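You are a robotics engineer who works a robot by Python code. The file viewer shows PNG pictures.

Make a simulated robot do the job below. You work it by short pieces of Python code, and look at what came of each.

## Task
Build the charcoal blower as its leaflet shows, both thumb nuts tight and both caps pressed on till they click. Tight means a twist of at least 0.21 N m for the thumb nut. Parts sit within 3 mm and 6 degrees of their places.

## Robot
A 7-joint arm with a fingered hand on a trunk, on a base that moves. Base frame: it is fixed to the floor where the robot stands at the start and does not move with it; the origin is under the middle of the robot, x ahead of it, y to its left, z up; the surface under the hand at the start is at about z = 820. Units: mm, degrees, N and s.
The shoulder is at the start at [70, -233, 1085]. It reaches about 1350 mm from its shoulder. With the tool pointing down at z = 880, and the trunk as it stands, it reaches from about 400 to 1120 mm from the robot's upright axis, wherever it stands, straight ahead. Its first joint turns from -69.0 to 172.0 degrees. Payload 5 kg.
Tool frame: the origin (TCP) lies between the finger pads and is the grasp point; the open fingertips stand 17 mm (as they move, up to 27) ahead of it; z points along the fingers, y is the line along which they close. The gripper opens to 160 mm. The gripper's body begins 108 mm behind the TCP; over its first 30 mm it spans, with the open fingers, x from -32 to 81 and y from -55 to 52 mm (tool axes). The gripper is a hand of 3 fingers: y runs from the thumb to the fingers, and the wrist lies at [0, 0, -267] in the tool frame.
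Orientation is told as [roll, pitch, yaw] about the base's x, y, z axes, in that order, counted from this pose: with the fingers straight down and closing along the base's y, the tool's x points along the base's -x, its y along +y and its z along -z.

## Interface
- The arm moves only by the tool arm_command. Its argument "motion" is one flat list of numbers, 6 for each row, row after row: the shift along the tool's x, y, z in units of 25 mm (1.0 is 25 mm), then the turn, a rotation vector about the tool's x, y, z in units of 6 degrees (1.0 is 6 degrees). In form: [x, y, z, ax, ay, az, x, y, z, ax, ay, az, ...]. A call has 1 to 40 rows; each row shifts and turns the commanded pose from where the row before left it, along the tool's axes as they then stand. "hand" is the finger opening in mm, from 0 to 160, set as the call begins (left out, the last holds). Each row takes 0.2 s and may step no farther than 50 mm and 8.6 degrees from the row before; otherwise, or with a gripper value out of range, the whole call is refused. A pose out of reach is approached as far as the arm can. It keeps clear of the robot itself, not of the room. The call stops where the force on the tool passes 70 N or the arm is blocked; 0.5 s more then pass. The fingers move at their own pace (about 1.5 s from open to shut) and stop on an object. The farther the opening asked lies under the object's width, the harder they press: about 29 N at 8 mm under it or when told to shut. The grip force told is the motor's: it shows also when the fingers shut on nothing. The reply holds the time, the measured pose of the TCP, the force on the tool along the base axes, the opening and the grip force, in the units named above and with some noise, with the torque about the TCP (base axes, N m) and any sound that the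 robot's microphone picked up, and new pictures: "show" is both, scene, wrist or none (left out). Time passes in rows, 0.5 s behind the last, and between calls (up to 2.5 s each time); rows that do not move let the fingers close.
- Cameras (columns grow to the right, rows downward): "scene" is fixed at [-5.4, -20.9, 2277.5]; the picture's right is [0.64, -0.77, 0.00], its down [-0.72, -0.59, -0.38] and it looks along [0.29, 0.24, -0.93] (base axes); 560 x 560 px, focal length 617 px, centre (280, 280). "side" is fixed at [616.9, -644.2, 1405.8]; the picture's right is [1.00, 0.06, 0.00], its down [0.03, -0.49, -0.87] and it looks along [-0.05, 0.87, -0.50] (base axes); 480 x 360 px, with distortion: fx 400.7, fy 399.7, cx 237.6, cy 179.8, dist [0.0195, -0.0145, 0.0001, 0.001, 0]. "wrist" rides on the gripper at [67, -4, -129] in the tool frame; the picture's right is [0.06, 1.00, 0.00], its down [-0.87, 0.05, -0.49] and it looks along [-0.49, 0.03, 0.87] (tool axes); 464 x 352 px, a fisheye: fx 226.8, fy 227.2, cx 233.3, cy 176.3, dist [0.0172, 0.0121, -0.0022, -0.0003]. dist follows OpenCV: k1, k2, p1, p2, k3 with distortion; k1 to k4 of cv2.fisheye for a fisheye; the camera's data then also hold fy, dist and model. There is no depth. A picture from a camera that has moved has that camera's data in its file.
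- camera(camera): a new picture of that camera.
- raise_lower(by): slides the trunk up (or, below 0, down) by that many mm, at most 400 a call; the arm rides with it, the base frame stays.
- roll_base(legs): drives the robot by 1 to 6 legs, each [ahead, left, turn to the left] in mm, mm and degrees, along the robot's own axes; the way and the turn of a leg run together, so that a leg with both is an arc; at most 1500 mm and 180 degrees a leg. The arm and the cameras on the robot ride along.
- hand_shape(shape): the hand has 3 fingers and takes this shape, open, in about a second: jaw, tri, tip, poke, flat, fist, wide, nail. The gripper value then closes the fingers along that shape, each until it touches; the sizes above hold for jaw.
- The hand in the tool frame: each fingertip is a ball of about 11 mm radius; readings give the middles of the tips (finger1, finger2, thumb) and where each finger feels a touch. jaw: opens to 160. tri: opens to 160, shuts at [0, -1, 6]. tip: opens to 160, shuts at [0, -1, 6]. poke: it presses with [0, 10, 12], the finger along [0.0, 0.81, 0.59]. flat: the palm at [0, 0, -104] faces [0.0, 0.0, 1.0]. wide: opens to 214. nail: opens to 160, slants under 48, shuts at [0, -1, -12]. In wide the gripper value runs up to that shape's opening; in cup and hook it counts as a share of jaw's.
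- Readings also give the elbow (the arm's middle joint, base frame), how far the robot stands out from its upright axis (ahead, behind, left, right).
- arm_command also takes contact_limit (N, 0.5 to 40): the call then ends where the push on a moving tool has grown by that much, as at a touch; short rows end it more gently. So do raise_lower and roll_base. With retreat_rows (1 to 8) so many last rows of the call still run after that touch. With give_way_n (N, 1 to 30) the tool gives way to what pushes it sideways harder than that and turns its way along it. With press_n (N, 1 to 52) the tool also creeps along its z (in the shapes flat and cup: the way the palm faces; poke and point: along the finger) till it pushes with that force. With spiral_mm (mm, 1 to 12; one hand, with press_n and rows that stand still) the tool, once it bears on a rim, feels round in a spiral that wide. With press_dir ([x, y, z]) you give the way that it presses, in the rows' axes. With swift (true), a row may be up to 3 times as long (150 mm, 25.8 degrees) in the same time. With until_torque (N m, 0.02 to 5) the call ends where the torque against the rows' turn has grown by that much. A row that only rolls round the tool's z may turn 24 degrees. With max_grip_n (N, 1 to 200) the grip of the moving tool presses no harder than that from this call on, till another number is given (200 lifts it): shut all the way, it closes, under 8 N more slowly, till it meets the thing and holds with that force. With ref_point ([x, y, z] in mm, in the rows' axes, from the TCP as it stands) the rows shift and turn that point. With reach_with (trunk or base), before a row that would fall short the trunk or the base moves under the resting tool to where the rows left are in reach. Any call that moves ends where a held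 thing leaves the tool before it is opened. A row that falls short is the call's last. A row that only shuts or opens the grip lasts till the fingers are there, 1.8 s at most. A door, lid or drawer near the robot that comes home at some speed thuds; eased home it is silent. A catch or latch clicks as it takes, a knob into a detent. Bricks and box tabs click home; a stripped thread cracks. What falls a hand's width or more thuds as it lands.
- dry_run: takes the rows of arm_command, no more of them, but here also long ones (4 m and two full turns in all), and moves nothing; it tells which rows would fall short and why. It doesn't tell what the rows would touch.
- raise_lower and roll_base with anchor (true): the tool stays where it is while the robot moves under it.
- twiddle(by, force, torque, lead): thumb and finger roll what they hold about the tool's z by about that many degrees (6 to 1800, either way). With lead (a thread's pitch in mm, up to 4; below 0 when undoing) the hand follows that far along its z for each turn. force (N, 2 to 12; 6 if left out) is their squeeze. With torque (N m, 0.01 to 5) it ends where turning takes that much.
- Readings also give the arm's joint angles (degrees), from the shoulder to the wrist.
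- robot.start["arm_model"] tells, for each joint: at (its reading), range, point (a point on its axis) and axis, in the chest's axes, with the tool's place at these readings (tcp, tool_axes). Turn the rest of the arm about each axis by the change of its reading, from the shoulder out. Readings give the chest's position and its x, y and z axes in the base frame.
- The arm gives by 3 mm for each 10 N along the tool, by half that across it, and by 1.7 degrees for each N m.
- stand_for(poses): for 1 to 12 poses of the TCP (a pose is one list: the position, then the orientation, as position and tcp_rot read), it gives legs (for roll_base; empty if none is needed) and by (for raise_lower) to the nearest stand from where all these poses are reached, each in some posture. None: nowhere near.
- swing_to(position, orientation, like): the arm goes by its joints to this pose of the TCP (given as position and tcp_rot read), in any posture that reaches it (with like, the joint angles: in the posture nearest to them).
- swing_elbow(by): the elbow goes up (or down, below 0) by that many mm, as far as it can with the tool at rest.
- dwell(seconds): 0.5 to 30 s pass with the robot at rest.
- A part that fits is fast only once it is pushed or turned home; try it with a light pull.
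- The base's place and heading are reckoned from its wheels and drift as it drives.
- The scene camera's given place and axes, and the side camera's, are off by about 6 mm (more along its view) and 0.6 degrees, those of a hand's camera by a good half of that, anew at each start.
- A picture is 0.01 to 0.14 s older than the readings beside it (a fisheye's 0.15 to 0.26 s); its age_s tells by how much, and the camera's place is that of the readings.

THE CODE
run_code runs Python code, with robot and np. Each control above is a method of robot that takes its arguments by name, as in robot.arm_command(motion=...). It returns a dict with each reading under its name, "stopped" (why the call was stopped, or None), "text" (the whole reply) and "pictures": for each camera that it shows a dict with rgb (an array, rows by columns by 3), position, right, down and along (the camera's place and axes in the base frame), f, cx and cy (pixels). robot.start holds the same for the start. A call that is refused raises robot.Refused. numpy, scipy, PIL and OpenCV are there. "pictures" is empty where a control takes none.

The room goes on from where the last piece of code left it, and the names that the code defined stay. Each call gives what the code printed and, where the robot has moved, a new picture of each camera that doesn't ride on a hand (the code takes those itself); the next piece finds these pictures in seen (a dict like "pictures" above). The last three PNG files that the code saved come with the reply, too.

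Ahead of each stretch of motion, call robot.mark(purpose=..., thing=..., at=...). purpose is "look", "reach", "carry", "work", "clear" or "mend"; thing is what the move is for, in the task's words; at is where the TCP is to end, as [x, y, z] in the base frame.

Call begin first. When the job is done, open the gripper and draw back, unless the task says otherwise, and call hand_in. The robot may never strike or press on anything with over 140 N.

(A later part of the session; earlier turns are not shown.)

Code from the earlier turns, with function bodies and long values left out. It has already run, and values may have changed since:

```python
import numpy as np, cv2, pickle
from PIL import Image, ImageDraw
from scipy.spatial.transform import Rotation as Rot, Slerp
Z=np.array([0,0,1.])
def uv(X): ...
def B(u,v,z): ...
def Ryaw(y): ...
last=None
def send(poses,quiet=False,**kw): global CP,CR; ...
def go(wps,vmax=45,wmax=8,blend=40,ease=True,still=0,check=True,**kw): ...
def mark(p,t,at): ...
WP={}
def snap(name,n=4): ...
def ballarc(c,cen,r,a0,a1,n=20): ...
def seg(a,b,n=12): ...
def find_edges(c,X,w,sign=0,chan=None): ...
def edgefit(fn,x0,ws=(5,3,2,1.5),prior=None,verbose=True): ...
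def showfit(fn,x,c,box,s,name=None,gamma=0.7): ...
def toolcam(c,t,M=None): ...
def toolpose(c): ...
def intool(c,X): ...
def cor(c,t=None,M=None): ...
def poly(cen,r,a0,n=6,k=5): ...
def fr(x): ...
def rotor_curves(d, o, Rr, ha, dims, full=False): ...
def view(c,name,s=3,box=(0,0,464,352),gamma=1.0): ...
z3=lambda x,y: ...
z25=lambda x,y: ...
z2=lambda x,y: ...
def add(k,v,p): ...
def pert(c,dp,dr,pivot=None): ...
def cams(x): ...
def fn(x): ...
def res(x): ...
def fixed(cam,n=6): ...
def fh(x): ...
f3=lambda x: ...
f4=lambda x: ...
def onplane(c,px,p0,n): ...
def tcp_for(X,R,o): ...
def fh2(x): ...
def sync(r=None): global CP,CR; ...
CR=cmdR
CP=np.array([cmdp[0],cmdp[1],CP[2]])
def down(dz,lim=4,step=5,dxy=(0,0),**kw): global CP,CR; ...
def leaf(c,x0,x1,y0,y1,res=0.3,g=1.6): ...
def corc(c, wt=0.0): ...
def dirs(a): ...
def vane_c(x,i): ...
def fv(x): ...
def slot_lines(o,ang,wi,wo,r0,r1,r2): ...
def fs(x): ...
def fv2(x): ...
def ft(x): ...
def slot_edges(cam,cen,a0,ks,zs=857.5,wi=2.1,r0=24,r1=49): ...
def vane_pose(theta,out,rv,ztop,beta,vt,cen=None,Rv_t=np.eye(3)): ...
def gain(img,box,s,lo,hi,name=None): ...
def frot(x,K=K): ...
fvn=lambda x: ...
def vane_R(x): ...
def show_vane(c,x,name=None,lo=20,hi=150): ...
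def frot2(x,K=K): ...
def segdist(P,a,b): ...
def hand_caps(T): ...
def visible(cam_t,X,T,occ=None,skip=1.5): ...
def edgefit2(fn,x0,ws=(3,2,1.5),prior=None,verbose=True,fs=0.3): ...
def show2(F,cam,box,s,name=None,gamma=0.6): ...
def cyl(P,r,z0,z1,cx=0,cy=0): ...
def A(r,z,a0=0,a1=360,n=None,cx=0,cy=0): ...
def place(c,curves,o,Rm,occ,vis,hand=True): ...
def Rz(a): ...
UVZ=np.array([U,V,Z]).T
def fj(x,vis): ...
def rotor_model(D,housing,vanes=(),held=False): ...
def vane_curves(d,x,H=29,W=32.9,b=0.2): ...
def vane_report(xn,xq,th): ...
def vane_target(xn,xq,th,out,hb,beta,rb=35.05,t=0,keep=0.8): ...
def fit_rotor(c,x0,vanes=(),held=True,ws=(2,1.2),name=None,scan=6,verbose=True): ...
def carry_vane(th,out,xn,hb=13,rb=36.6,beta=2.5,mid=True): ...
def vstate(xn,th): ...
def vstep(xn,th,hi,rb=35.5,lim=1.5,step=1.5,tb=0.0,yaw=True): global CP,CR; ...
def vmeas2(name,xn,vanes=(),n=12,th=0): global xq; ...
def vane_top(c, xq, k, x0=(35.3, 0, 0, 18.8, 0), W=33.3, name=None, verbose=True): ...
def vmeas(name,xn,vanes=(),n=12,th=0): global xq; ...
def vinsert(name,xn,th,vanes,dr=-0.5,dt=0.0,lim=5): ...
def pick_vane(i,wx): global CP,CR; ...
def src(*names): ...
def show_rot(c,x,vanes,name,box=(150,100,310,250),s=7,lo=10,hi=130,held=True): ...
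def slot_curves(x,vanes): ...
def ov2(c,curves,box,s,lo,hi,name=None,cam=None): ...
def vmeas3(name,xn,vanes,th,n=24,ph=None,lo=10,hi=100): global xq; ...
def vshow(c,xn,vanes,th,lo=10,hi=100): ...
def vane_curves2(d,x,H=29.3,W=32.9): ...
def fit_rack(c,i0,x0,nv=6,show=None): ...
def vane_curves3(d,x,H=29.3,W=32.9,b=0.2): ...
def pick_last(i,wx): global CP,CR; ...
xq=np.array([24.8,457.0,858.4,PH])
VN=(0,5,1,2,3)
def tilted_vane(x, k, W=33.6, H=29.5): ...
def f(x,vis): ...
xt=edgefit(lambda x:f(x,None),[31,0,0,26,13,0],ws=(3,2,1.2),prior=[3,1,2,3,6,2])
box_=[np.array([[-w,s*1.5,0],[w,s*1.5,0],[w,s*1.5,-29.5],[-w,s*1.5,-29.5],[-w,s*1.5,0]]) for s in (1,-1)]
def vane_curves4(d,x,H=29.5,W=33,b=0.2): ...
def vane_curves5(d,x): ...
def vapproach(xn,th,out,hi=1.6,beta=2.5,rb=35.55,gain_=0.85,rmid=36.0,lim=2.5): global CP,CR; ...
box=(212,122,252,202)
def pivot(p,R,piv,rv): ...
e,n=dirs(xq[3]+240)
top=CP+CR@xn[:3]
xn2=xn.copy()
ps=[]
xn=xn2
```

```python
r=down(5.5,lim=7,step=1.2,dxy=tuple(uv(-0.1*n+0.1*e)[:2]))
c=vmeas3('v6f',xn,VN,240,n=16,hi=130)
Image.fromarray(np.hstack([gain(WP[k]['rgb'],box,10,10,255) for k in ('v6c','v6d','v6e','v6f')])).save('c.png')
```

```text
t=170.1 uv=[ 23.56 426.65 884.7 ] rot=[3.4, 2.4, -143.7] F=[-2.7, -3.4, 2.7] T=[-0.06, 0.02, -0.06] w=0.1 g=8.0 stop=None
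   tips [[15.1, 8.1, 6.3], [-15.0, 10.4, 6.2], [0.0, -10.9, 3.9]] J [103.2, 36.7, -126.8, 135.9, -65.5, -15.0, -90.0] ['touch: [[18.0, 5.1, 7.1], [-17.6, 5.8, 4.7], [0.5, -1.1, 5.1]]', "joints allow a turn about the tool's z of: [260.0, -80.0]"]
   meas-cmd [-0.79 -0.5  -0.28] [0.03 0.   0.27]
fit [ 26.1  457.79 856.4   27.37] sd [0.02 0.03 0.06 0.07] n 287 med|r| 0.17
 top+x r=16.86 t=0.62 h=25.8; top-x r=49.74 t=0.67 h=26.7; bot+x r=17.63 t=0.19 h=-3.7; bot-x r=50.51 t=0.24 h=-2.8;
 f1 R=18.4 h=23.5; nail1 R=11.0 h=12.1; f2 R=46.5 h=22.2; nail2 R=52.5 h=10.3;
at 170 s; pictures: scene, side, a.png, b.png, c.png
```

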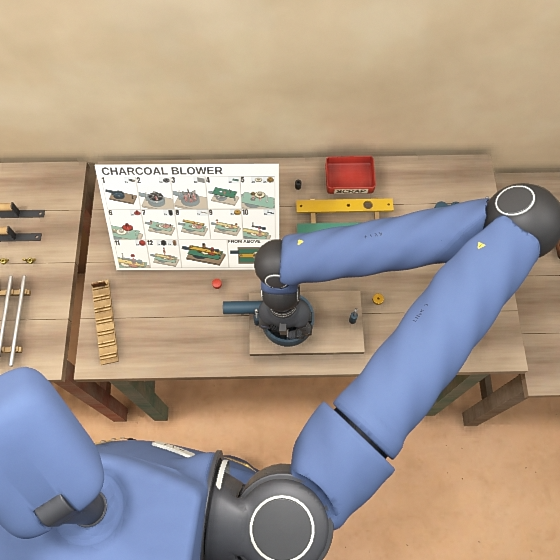

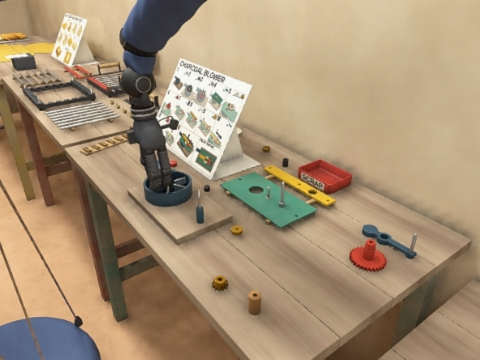

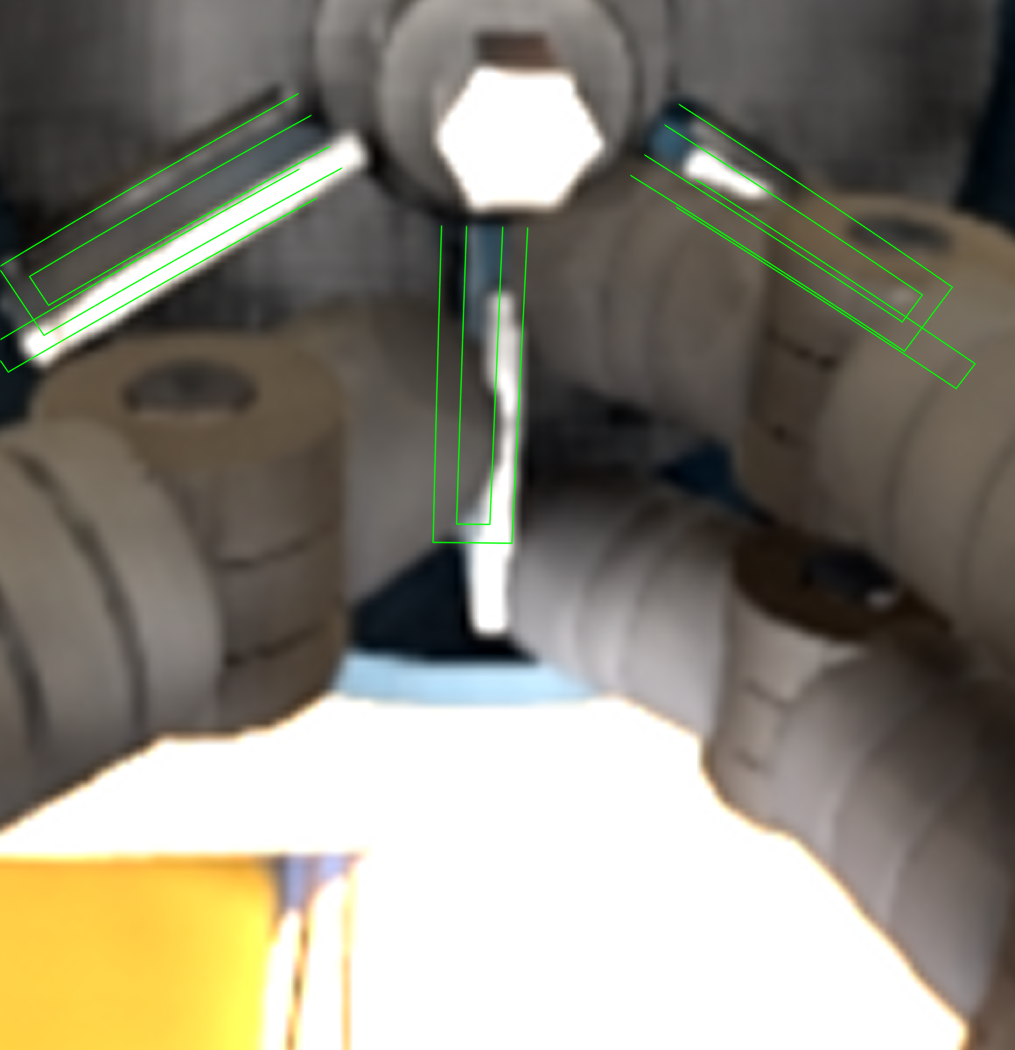

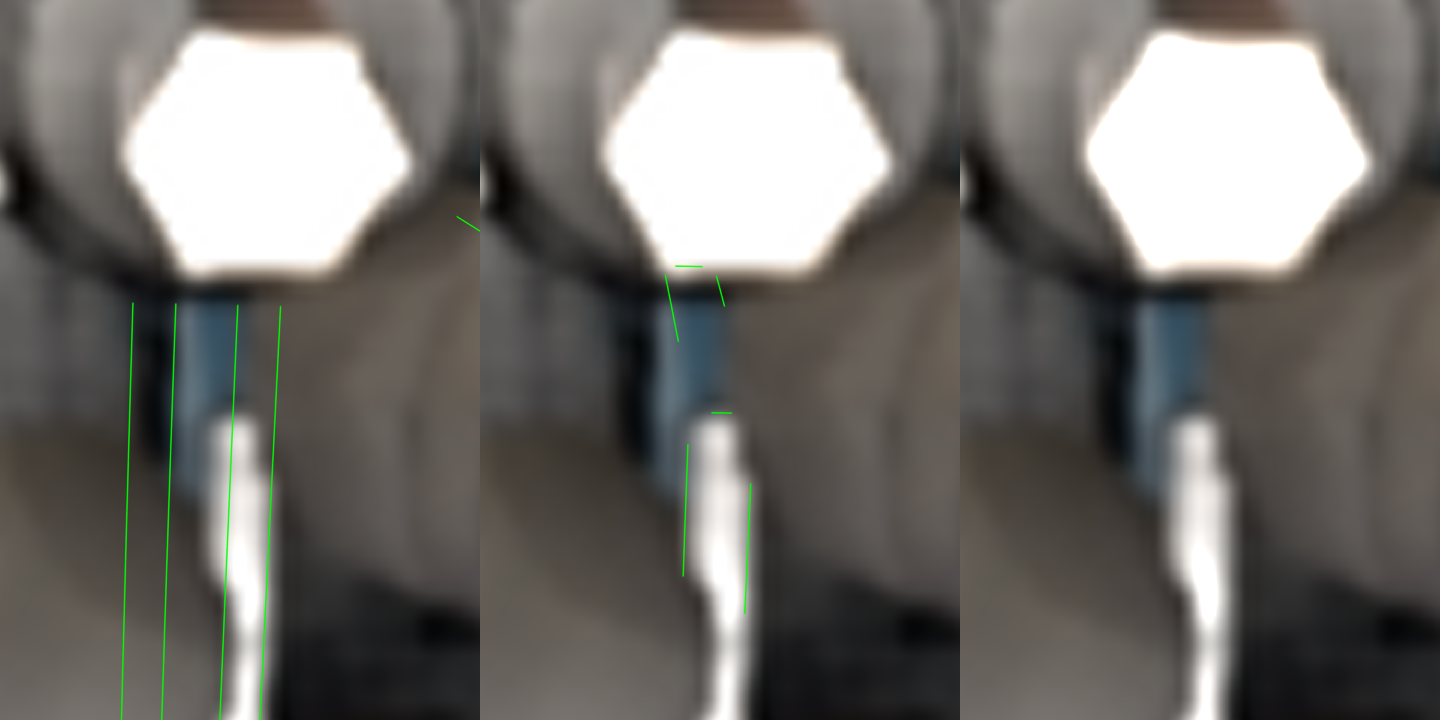

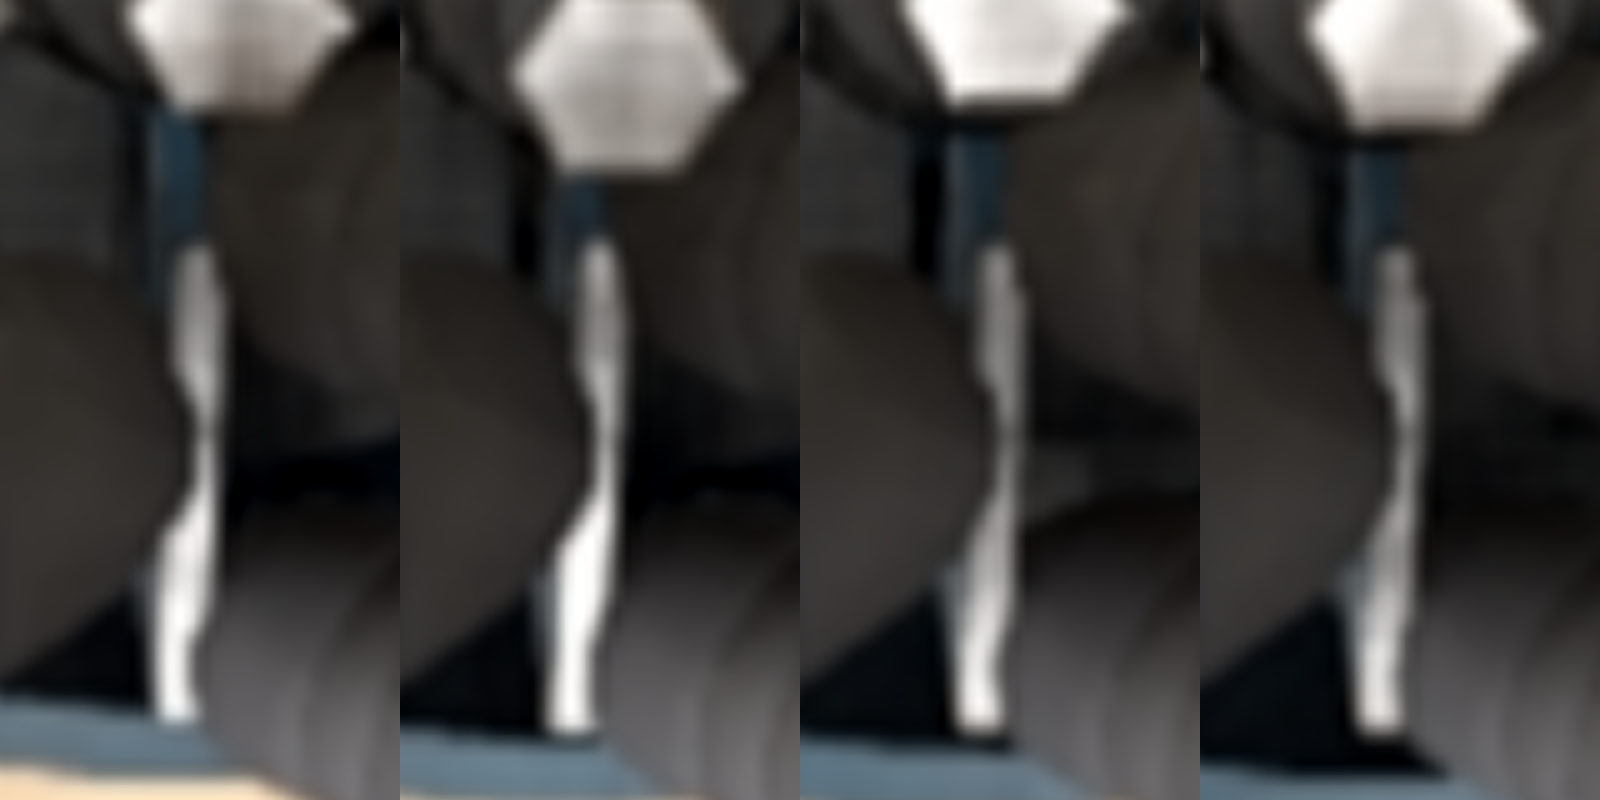

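```python
r=down(2.6,lim=7,step=0.9,dxy=tuple(uv(0.3*e)[:2]))
c=vmeas3('v6g',xn,VN,240,n=16,hi=130)
Image.fromarray(np.hstack([gain(WP[k]['rgb'],box,10,10,255) for k in ('v6d','v6e','v6f','v6g')])).save('c.png')
import os; os.remove('a.png'); os.remove('b.png')
```

```text
t=171.0 uv=[ 23.63 424.53 884.4 ] rot=[3.5, 2.6, -143.5] F=[-0.4, -1.0, 6.5] T=[-0.12, -0.03, -0.01] w=0.2 g=8.1 stop=None
   tips [[15.1, 8.1, 6.3], [-15.0, 10.4, 6.2], [0.0, -10.9, 3.9]] J [103.1, 36.6, -126.8, 135.9, -65.6, -15.1, -89.8] ['touch: [[19.2, 4.7, 6.9], [-18.7, 12.3, 4.8], [-0.2, -2.6, 5.1]]', "joints allow a turn about the tool's z of: [260.0, -80.0]"]
   meas-cmd [-0.71 -2.33  2.02] [ 0.07 -0.22  0.47]
fit [ 26.08 457.45 855.86  28.51] sd [0.02 0.03 0.06 0.07] n 296 med|r| 0.20
 top+x r=16.83 t=0.29 h=23.7; top-x r=49.71 t=-0.32 h=24.6; bot+x r=17.59 t=-0.16 h=-5.7; bot-x r=50.47 t=-0.76 h=-4.9;
 f1 R=18.3 h=21.4; nail1 R=11.0 h=10.1; f2 R=46.5 h=20.2; nail2 R=52.5 h=8.2;
at 171 s; pictures: scene, side, c.png
```

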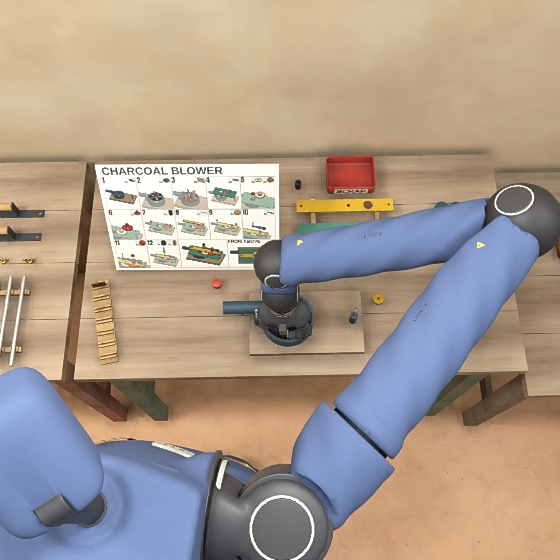

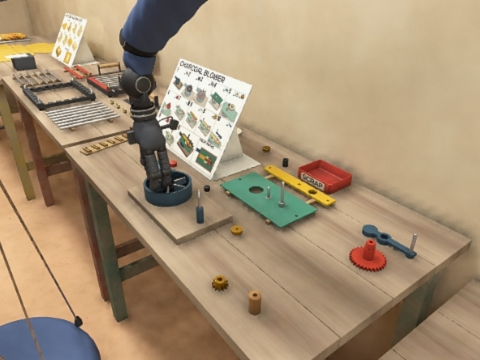

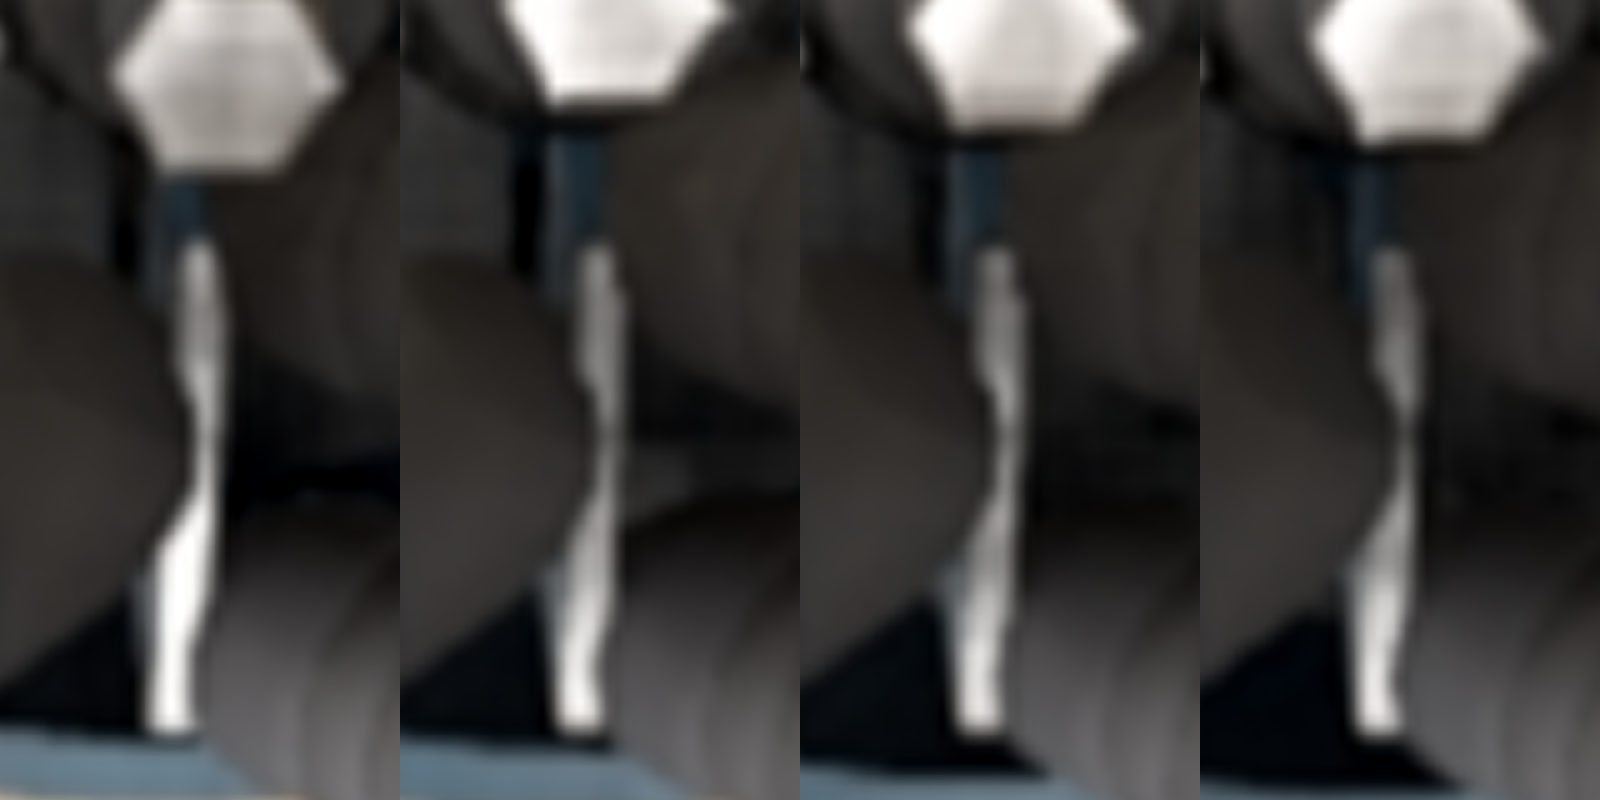

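```python
mark('clear','vane',CP+Z*50)
r=send([(CP+Z*1.5,CR)],hand=5)
c=snap('v6r',16); gain(c['rgb'],(150,50,320,220),6,10,220,'c.png')
VA=(0,1,2,3,4,5)
xq=fit_rotor(c,xq,VA,held=False,name=None,scan=0)
ov2(c,slot_curves(xq,VA),(150,50,320,220),6,10,220,'a.png');
```

```text
t=171.7 uv=[ 23.27 424.56 884.2 ] rot=[3.5, 2.5, -143.7] F=[-1.8, 1.3, 2.6] T=[-0.04, 0.02, -0.02] w=2.5 g=0.1 stop=None
   tips [[15.6, 9.8, 6.6], [-15.0, 10.4, 6.2], [0.7, -14.6, 4.4]] J [103.0, 36.6, -126.8, 135.9, -65.6, -15.2, -89.9] ['touch: [[22.0, 10.3, 7.3], [-21.0, 16.0, 5.3], [0.2, -3.1, 4.7]]', "joints allow a turn about the tool's z of: [260.0, -80.0]"]
   meas-cmd [-1.07 -2.29  0.32] [ 0.01 -0.14  0.27]
fit [ 26.4  457.35 857.65  28.86] sd [0.02 0.03 0.06 0.09] n 293 med|r| 0.19
at 172 s; pictures: scene, side, c.png, a.png
```

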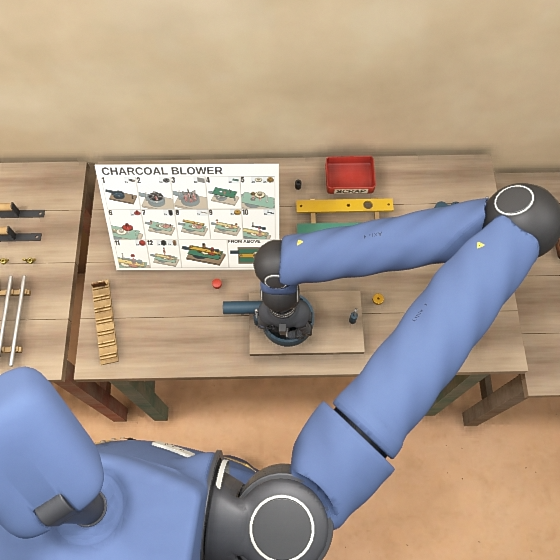

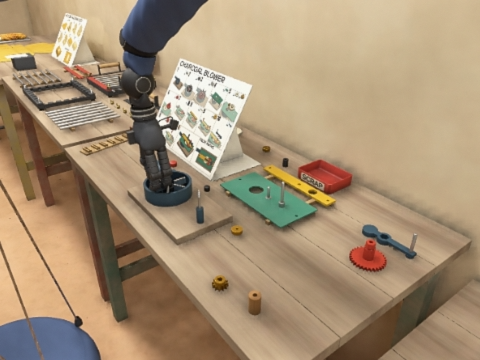

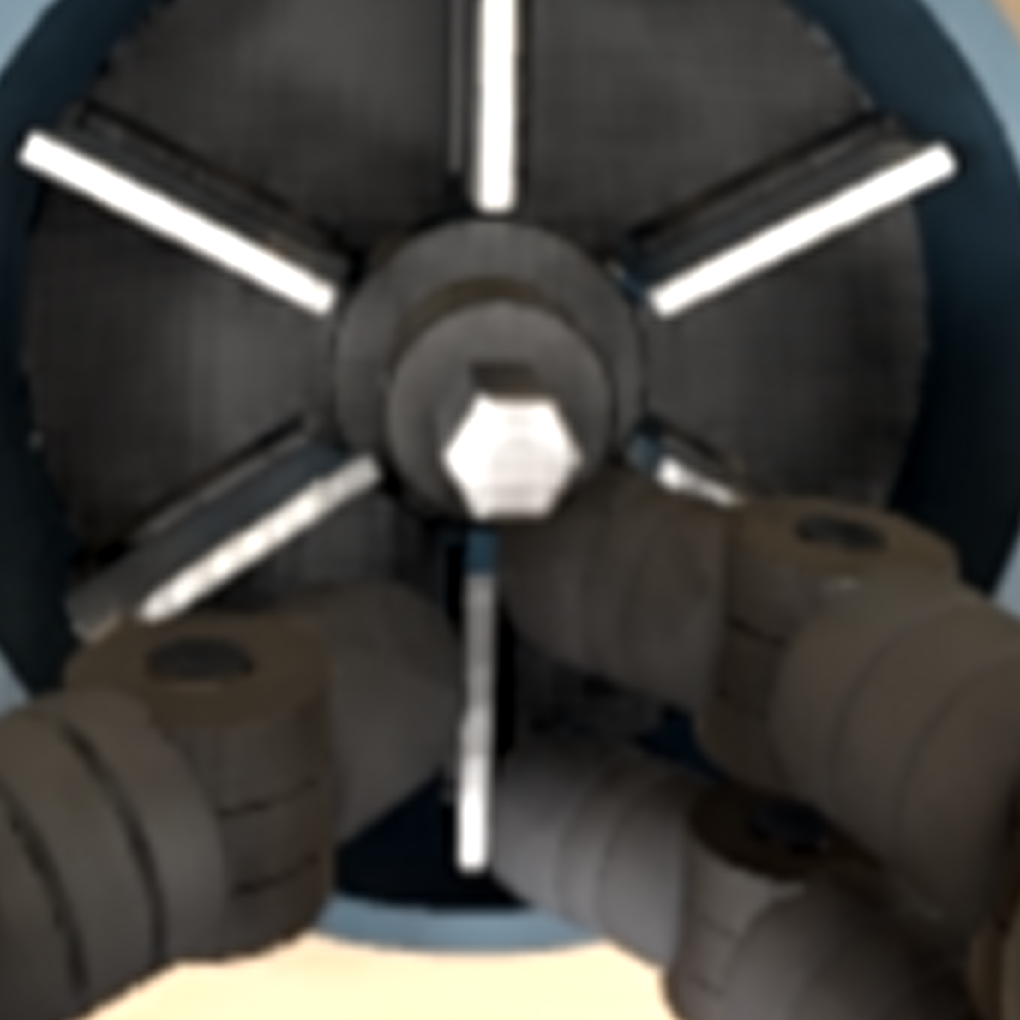

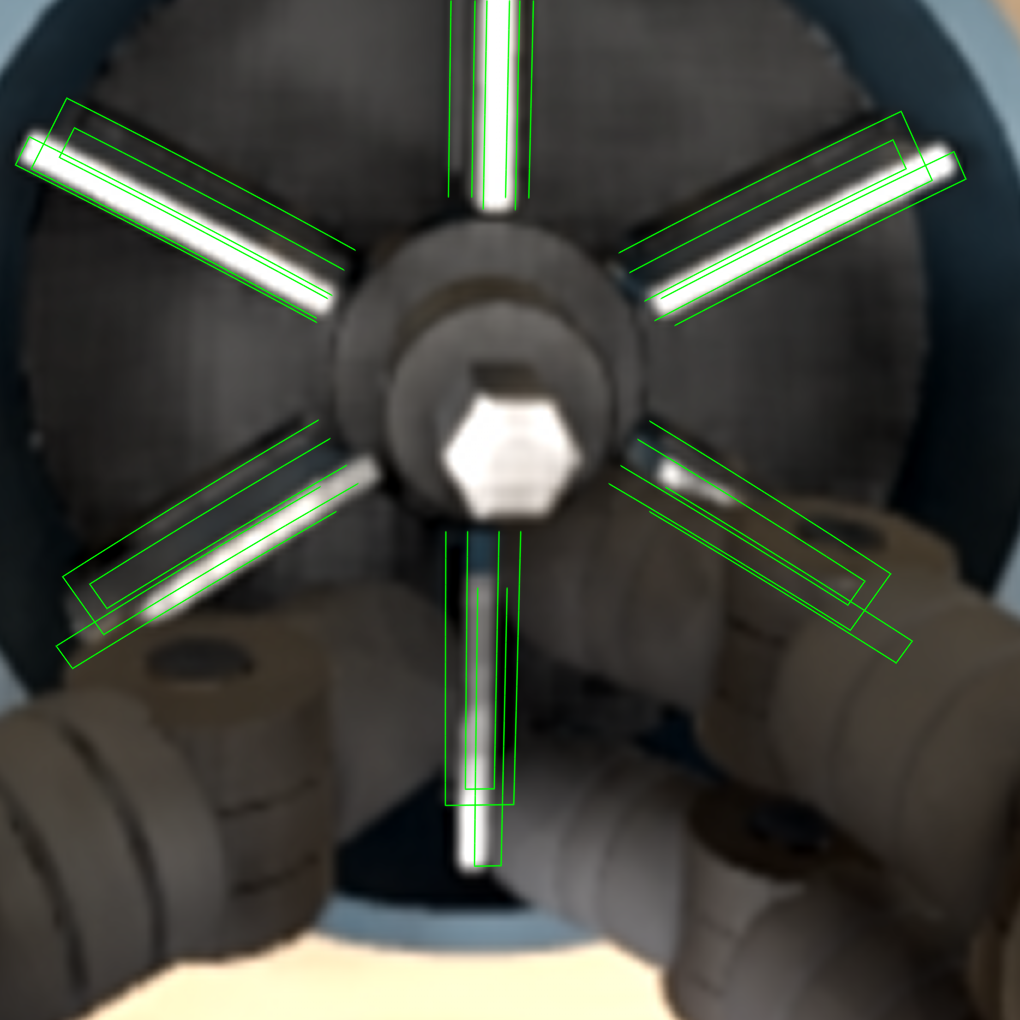

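```python
r=send([(CP+Z*1.5,CR),(CP+Z*2.5,CR),(CP+Z*2.5,CR),(CP+Z*2.5,CR)],hand=8)
c=snap('v6s',16); gain(c['rgb'],(150,50,320,220),6,10,220,'c.png')
xq=fit_rotor(c,xq,VA,held=False,name=None,scan=0)
ov2(c,slot_curves(xq,VA),(150,50,320,220),6,10,220,'a.png'); print(vane_top(c,xq,4,W=33.6))
```

```text
t=172.9 uv=[ 22.46 426.26 886.1 ] rot=[3.5, 2.5, -143.7] F=[-1.0, 2.5, 2.1] T=[-0.04, -0.01, -0.04] w=8.3 g=0.1 stop=None
   tips [[14.3, 15.2, 7.2], [-14.7, 14.3, 6.0], [0.2, -12.7, 3.9]] J [103.2, 36.7, -126.7, 136.0, -65.6, -15.0, -89.9] ['mean force: [-0.25, 2.22, 1.73]', 'touch: [[24.3, 18.1, 11.3], [-23.0, 21.8, 6.4], -]', "joints allow a turn about the tool's z of: [260.0, -80.0]"]
   meas-cmd [-1.88 -0.6  -0.28] [ 0.01 -0.14  0.27]
fit [ 26.45 456.6  858.51  29.99] sd [0.02 0.03 0.06 0.15] n 289 med|r| 0.19
fit [31.74 -1.49  4.5  25.88 -0.04] sd [0.28 0.06 0.32 0.61 0.31] n 38 med|r| 0.08
[31.74 -1.49  4.5  25.88 -0.04]
at 173 s; pictures: scene, side, c.png, a.png
```

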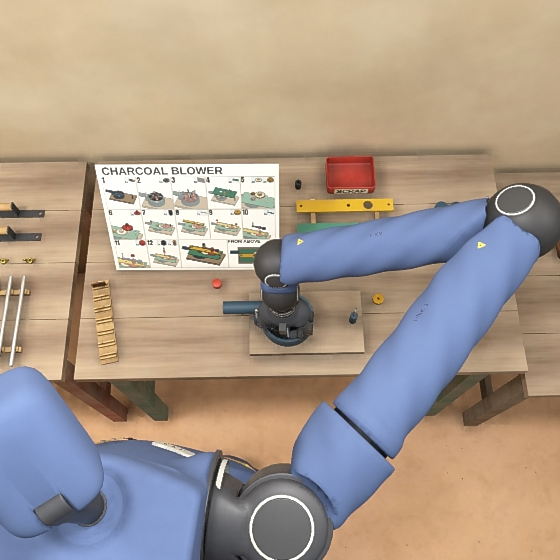

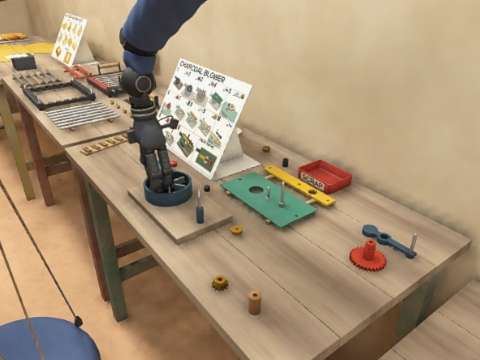

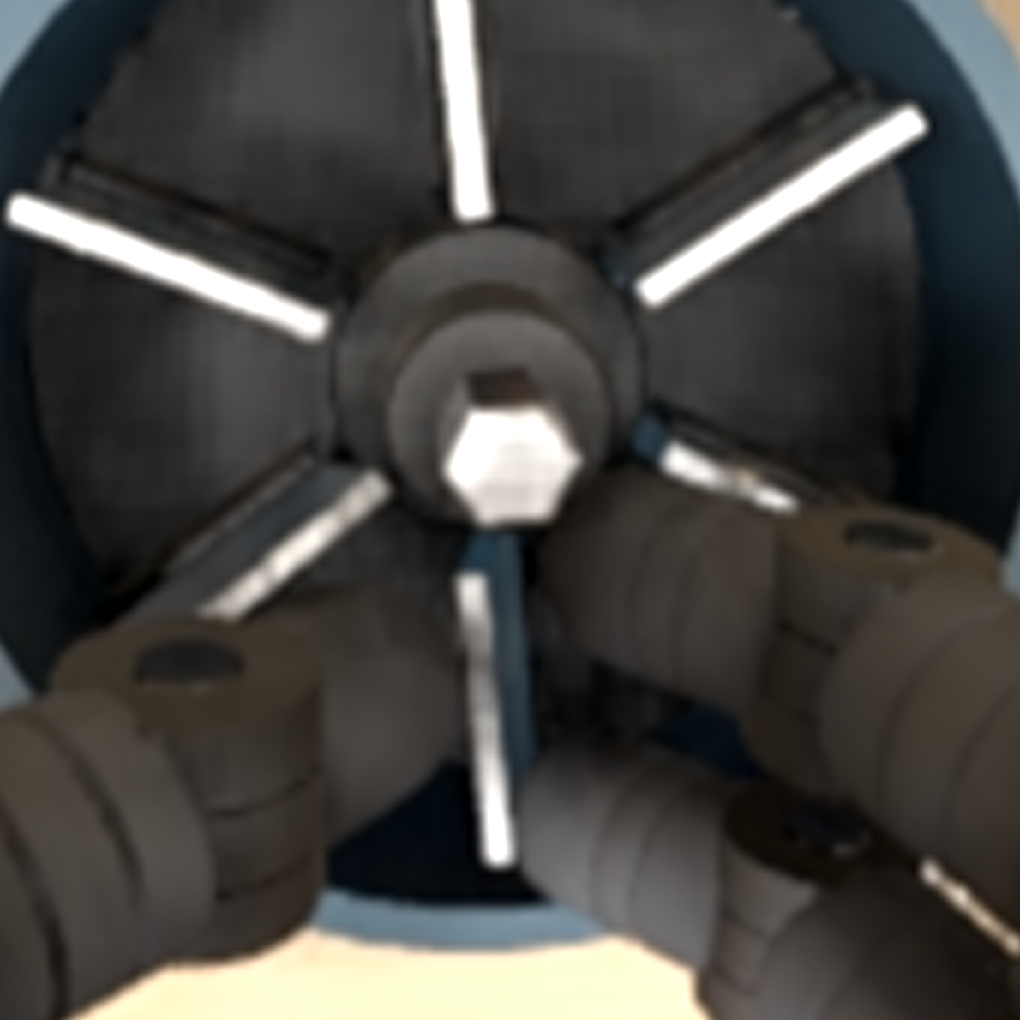

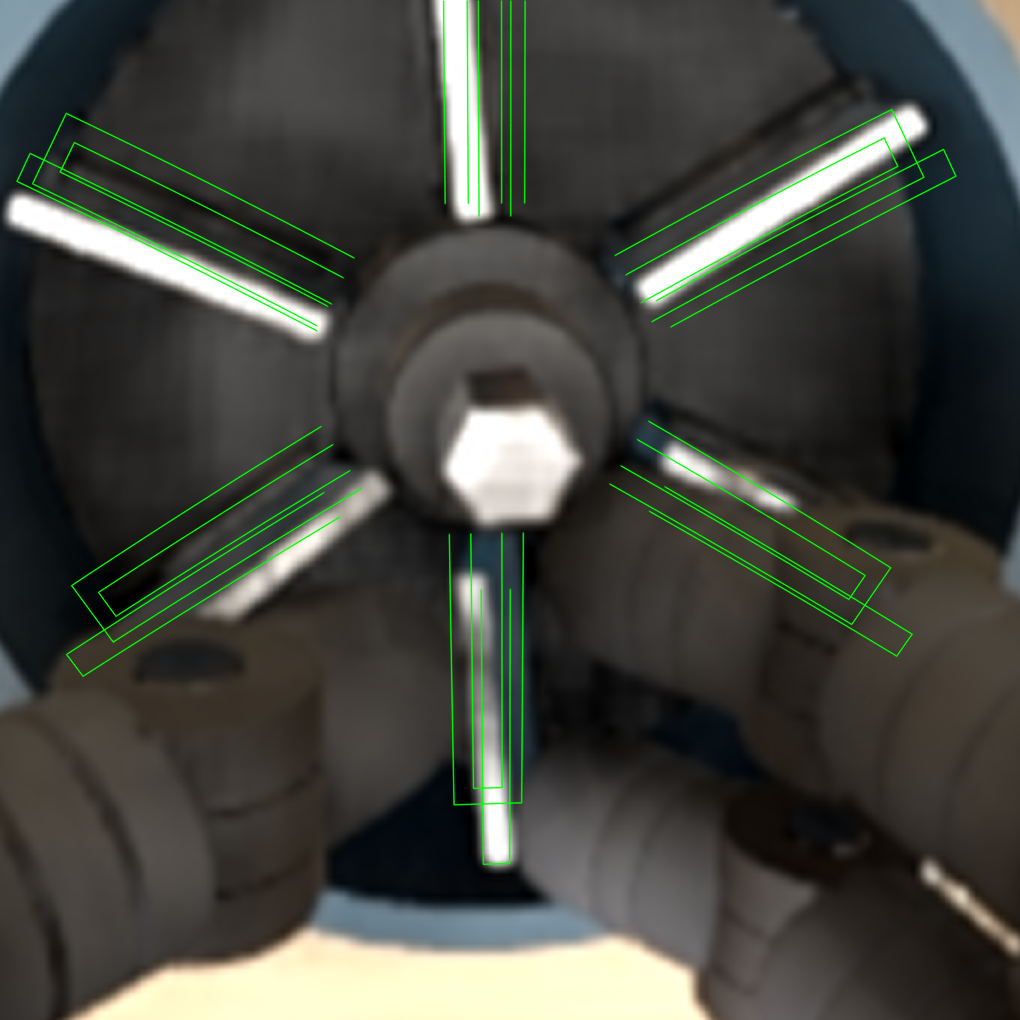

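```python
e,n=dirs(xq[3]+240)
p0=CP.copy()
r=send([(p0+Z*3-n*1.0,CR),(p0+Z*8-n*1.5,CR),(p0+Z*16-n*1.5,CR),(p0+Z*26-n*1.5,CR),(p0+Z*34-n*1.5,CR),(p0+Z*36-n*1.5,CR)]+[(p0+Z*36-n*1.5,CR)]*2)
c=snap('v6t',16); gain(c['rgb'],(160,40,310,190),7,10,220,'c.png')
xq[3]=35
xq=fit_rotor(c,xq,VA,held=False,name=None,scan=0,ws=(3,2,1.2))
ov2(c,slot_curves(xq,VA),(160,40,310,190),7,10,220,'a.png'); print(vane_top(c,xq,4,W=33.6))
```

```text
t=174.6 uv=[ 21.28 425.29 921.7 ] rot=[3.5, 2.5, -143.7] F=[0.6, -0.3, 0.1] T=[0.03, 0.0, 0.0] w=7.4 g=0.0 stop=None
   tips [[15.2, 13.4, 6.2], [-15.4, 15.4, 6.9], [0.6, -16.3, 4.8]] J [106.9, 37.0, -125.5, 138.0, -66.7, -11.3, -88.2] ['mean force: [-0.14, 0.44, -0.1]', "joints allow a turn about the tool's z of: [260.0, -80.0]"]
   meas-cmd [-1.56 -1.56 -0.68] [ 0.01 -0.14  0.27]
fit [ 27.09 457.12 858.59  35.16] sd [0.03 0.03 0.09 0.1 ] n 313 med|r| 0.11
fit [32.26  0.    0.56 22.99  0.01] sd [0.31 0.07 0.4  0.83 0.3 ] n 35 med|r| 0.07
[32.26  0.    0.56 22.99  0.01]
at 175 s; pictures: scene, side, c.png, a.png
```

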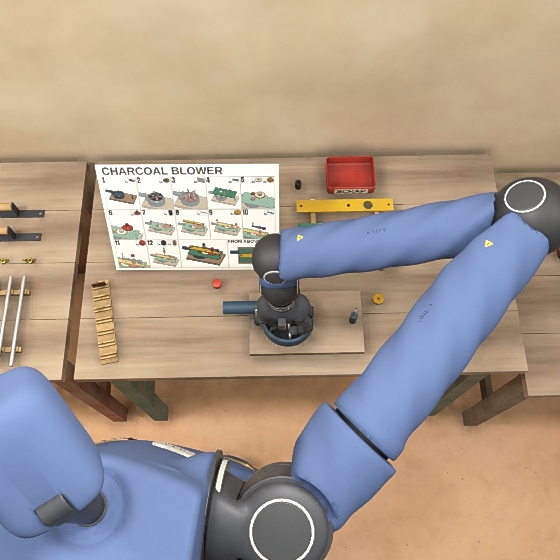

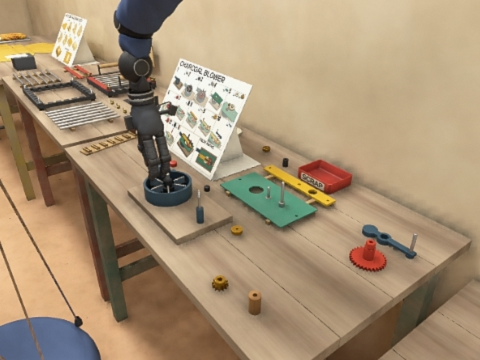

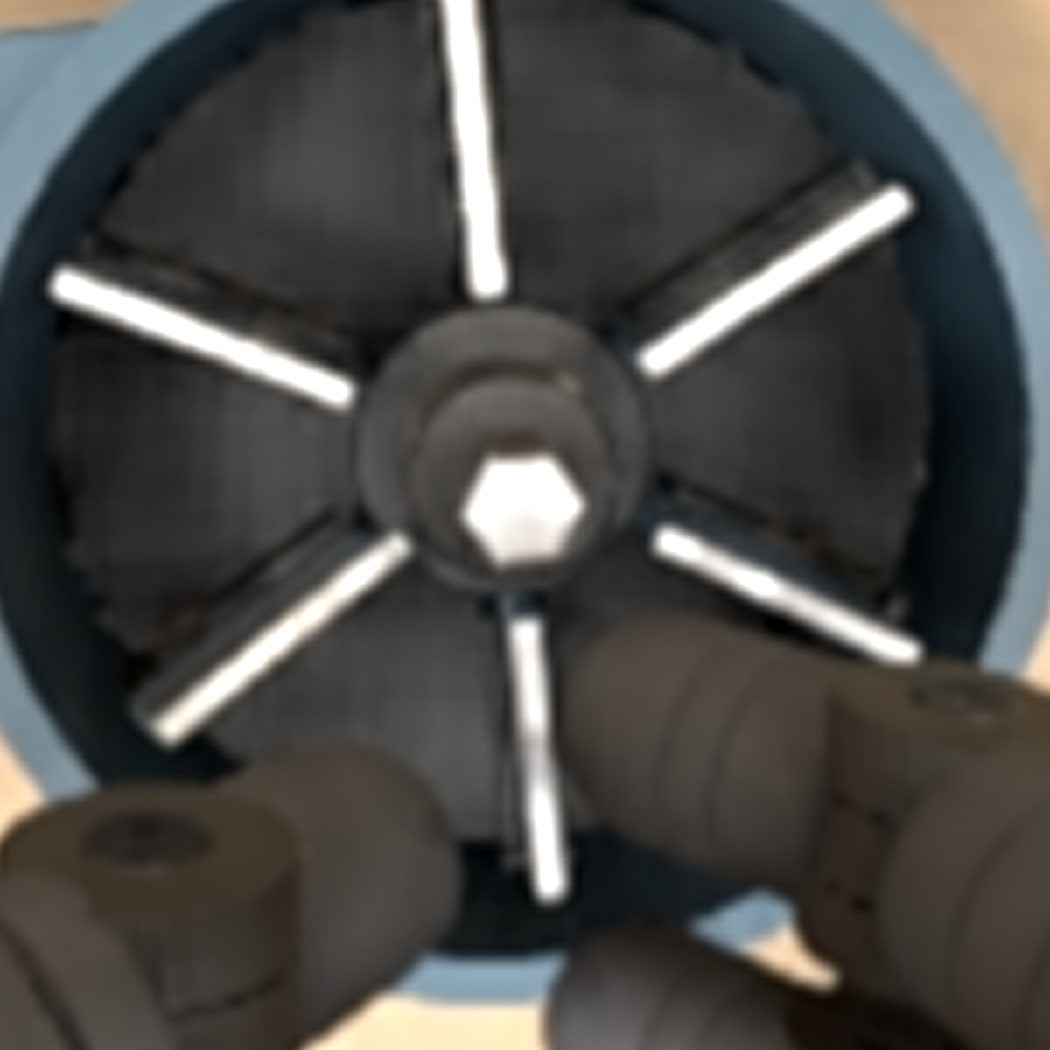

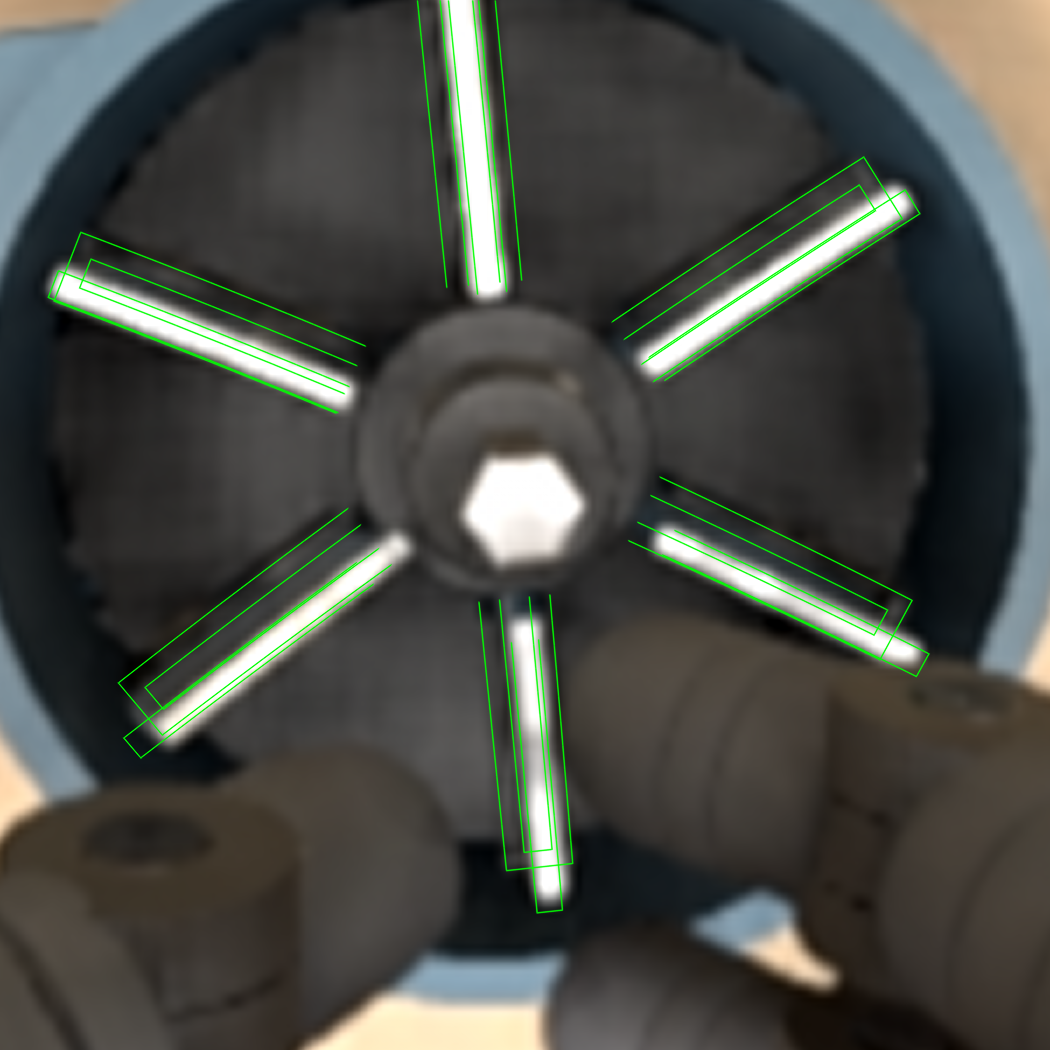

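```python
def hand_at(th,r_,t_,h_,beta,out=False):
    e,n=dirs(th); R=Rot.from_rotvec(-np.radians(beta)*n).as_matrix()@Ryaw(129.43+th+(0 if out else 180))
    return B(*xq[:3])+e*r_+n*t_+Z*h_-R@np.array([0,0,6.0]),R
xq[:2]=[25.6,456.8]
th=xq[3]+180
p,R=hand_at(th,32.0,-0.8,37.5,10); mark('mend','vane',p-Z*14)
r=go([(p+Z*22,R),(p,R)],vmax=14,wmax=8,blend=10,still=2,hand=6)
c=snap('m1',16)
xq=fit_rotor(c,xq,VA,held=False,name=None,scan=0,ws=(2,1.2))
def tv_curves(x,q): 
    T,w=tilted_vane(x,3,33); return [l@(UVZ@Rz(q[3])).T+B(*q[:3]) for l in T(box_)]
ov2(c,slot_curves(xq,(0,1,2,4,5))+tv_curves(xt,xq),(150,40,320,210),6,10,220,'a.png'); gain(c['rgb'],(150,40,320,210),6,10,220,'c.png')
for k in (0,1,2,4,5): print(k,vane_top(c,xq,k,W=33.8,verbose=False))
def hand_rel(th):
    e,n=dirs(th); o=B(*xq[:3])
    for nm_,q in zip(('f1','f2','th','mid'),list(last['fingertips'])+[[0,0,6]]):
        X=CP+CR@np.array(q,float)-o; print(nm_,'r %.1f t %.1f h %.1f'%(X@e,X@n,X[2]),end='; ')
    print()
hand_rel(xq[3]+180)
```

```text
t=177.1 uv=[ -0.64 438.79 900.8 ] rot=[0.2, -10.0, 164.8] F=[-0.1, -0.2, -0.2] T=[0.01, 0.02, -0.01] w=5.4 g=0.1 stop=None
   tips [[15.2, 13.4, 6.2], [-15.0, 13.7, 5.9], [0.0, -14.8, 5.1]] J [101.7, 43.5, -121.9, 130.7, -60.1, -1.1, -49.4] ['mean force: [-0.41, 0.35, -0.25]', "joints allow a turn about the tool's z of: [220.0, -120.0]"]
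   meas-cmd [-0.47 -0.84 -1.2 ] [-0.19  0.05  0.25]
fit [ 24.44 456.86 858.22  35.58] sd [0.03 0.03 0.07 0.09] n 310 med|r| 0.20
0 [35.23  0.35 -0.22 18.04  0.  ]
1 [35.39 -0.44  0.14 18.91  0.  ]
2 [34.65 -1.04  0.33 19.89  0.01]
4 [35.25 -0.07  1.16 14.86  0.  ]
5 [35.17  0.38  0.25 19.17 -0.01]
f1 r 16.2 t 13.2 h 35.0; f2 r 45.9 t 13.3 h 40.6; th r 30.8 t -15.1 h 38.8; mid r 31.1 t -0.3 h 37.9;
at 177 s; pictures: scene, side, a.png, c.png
```

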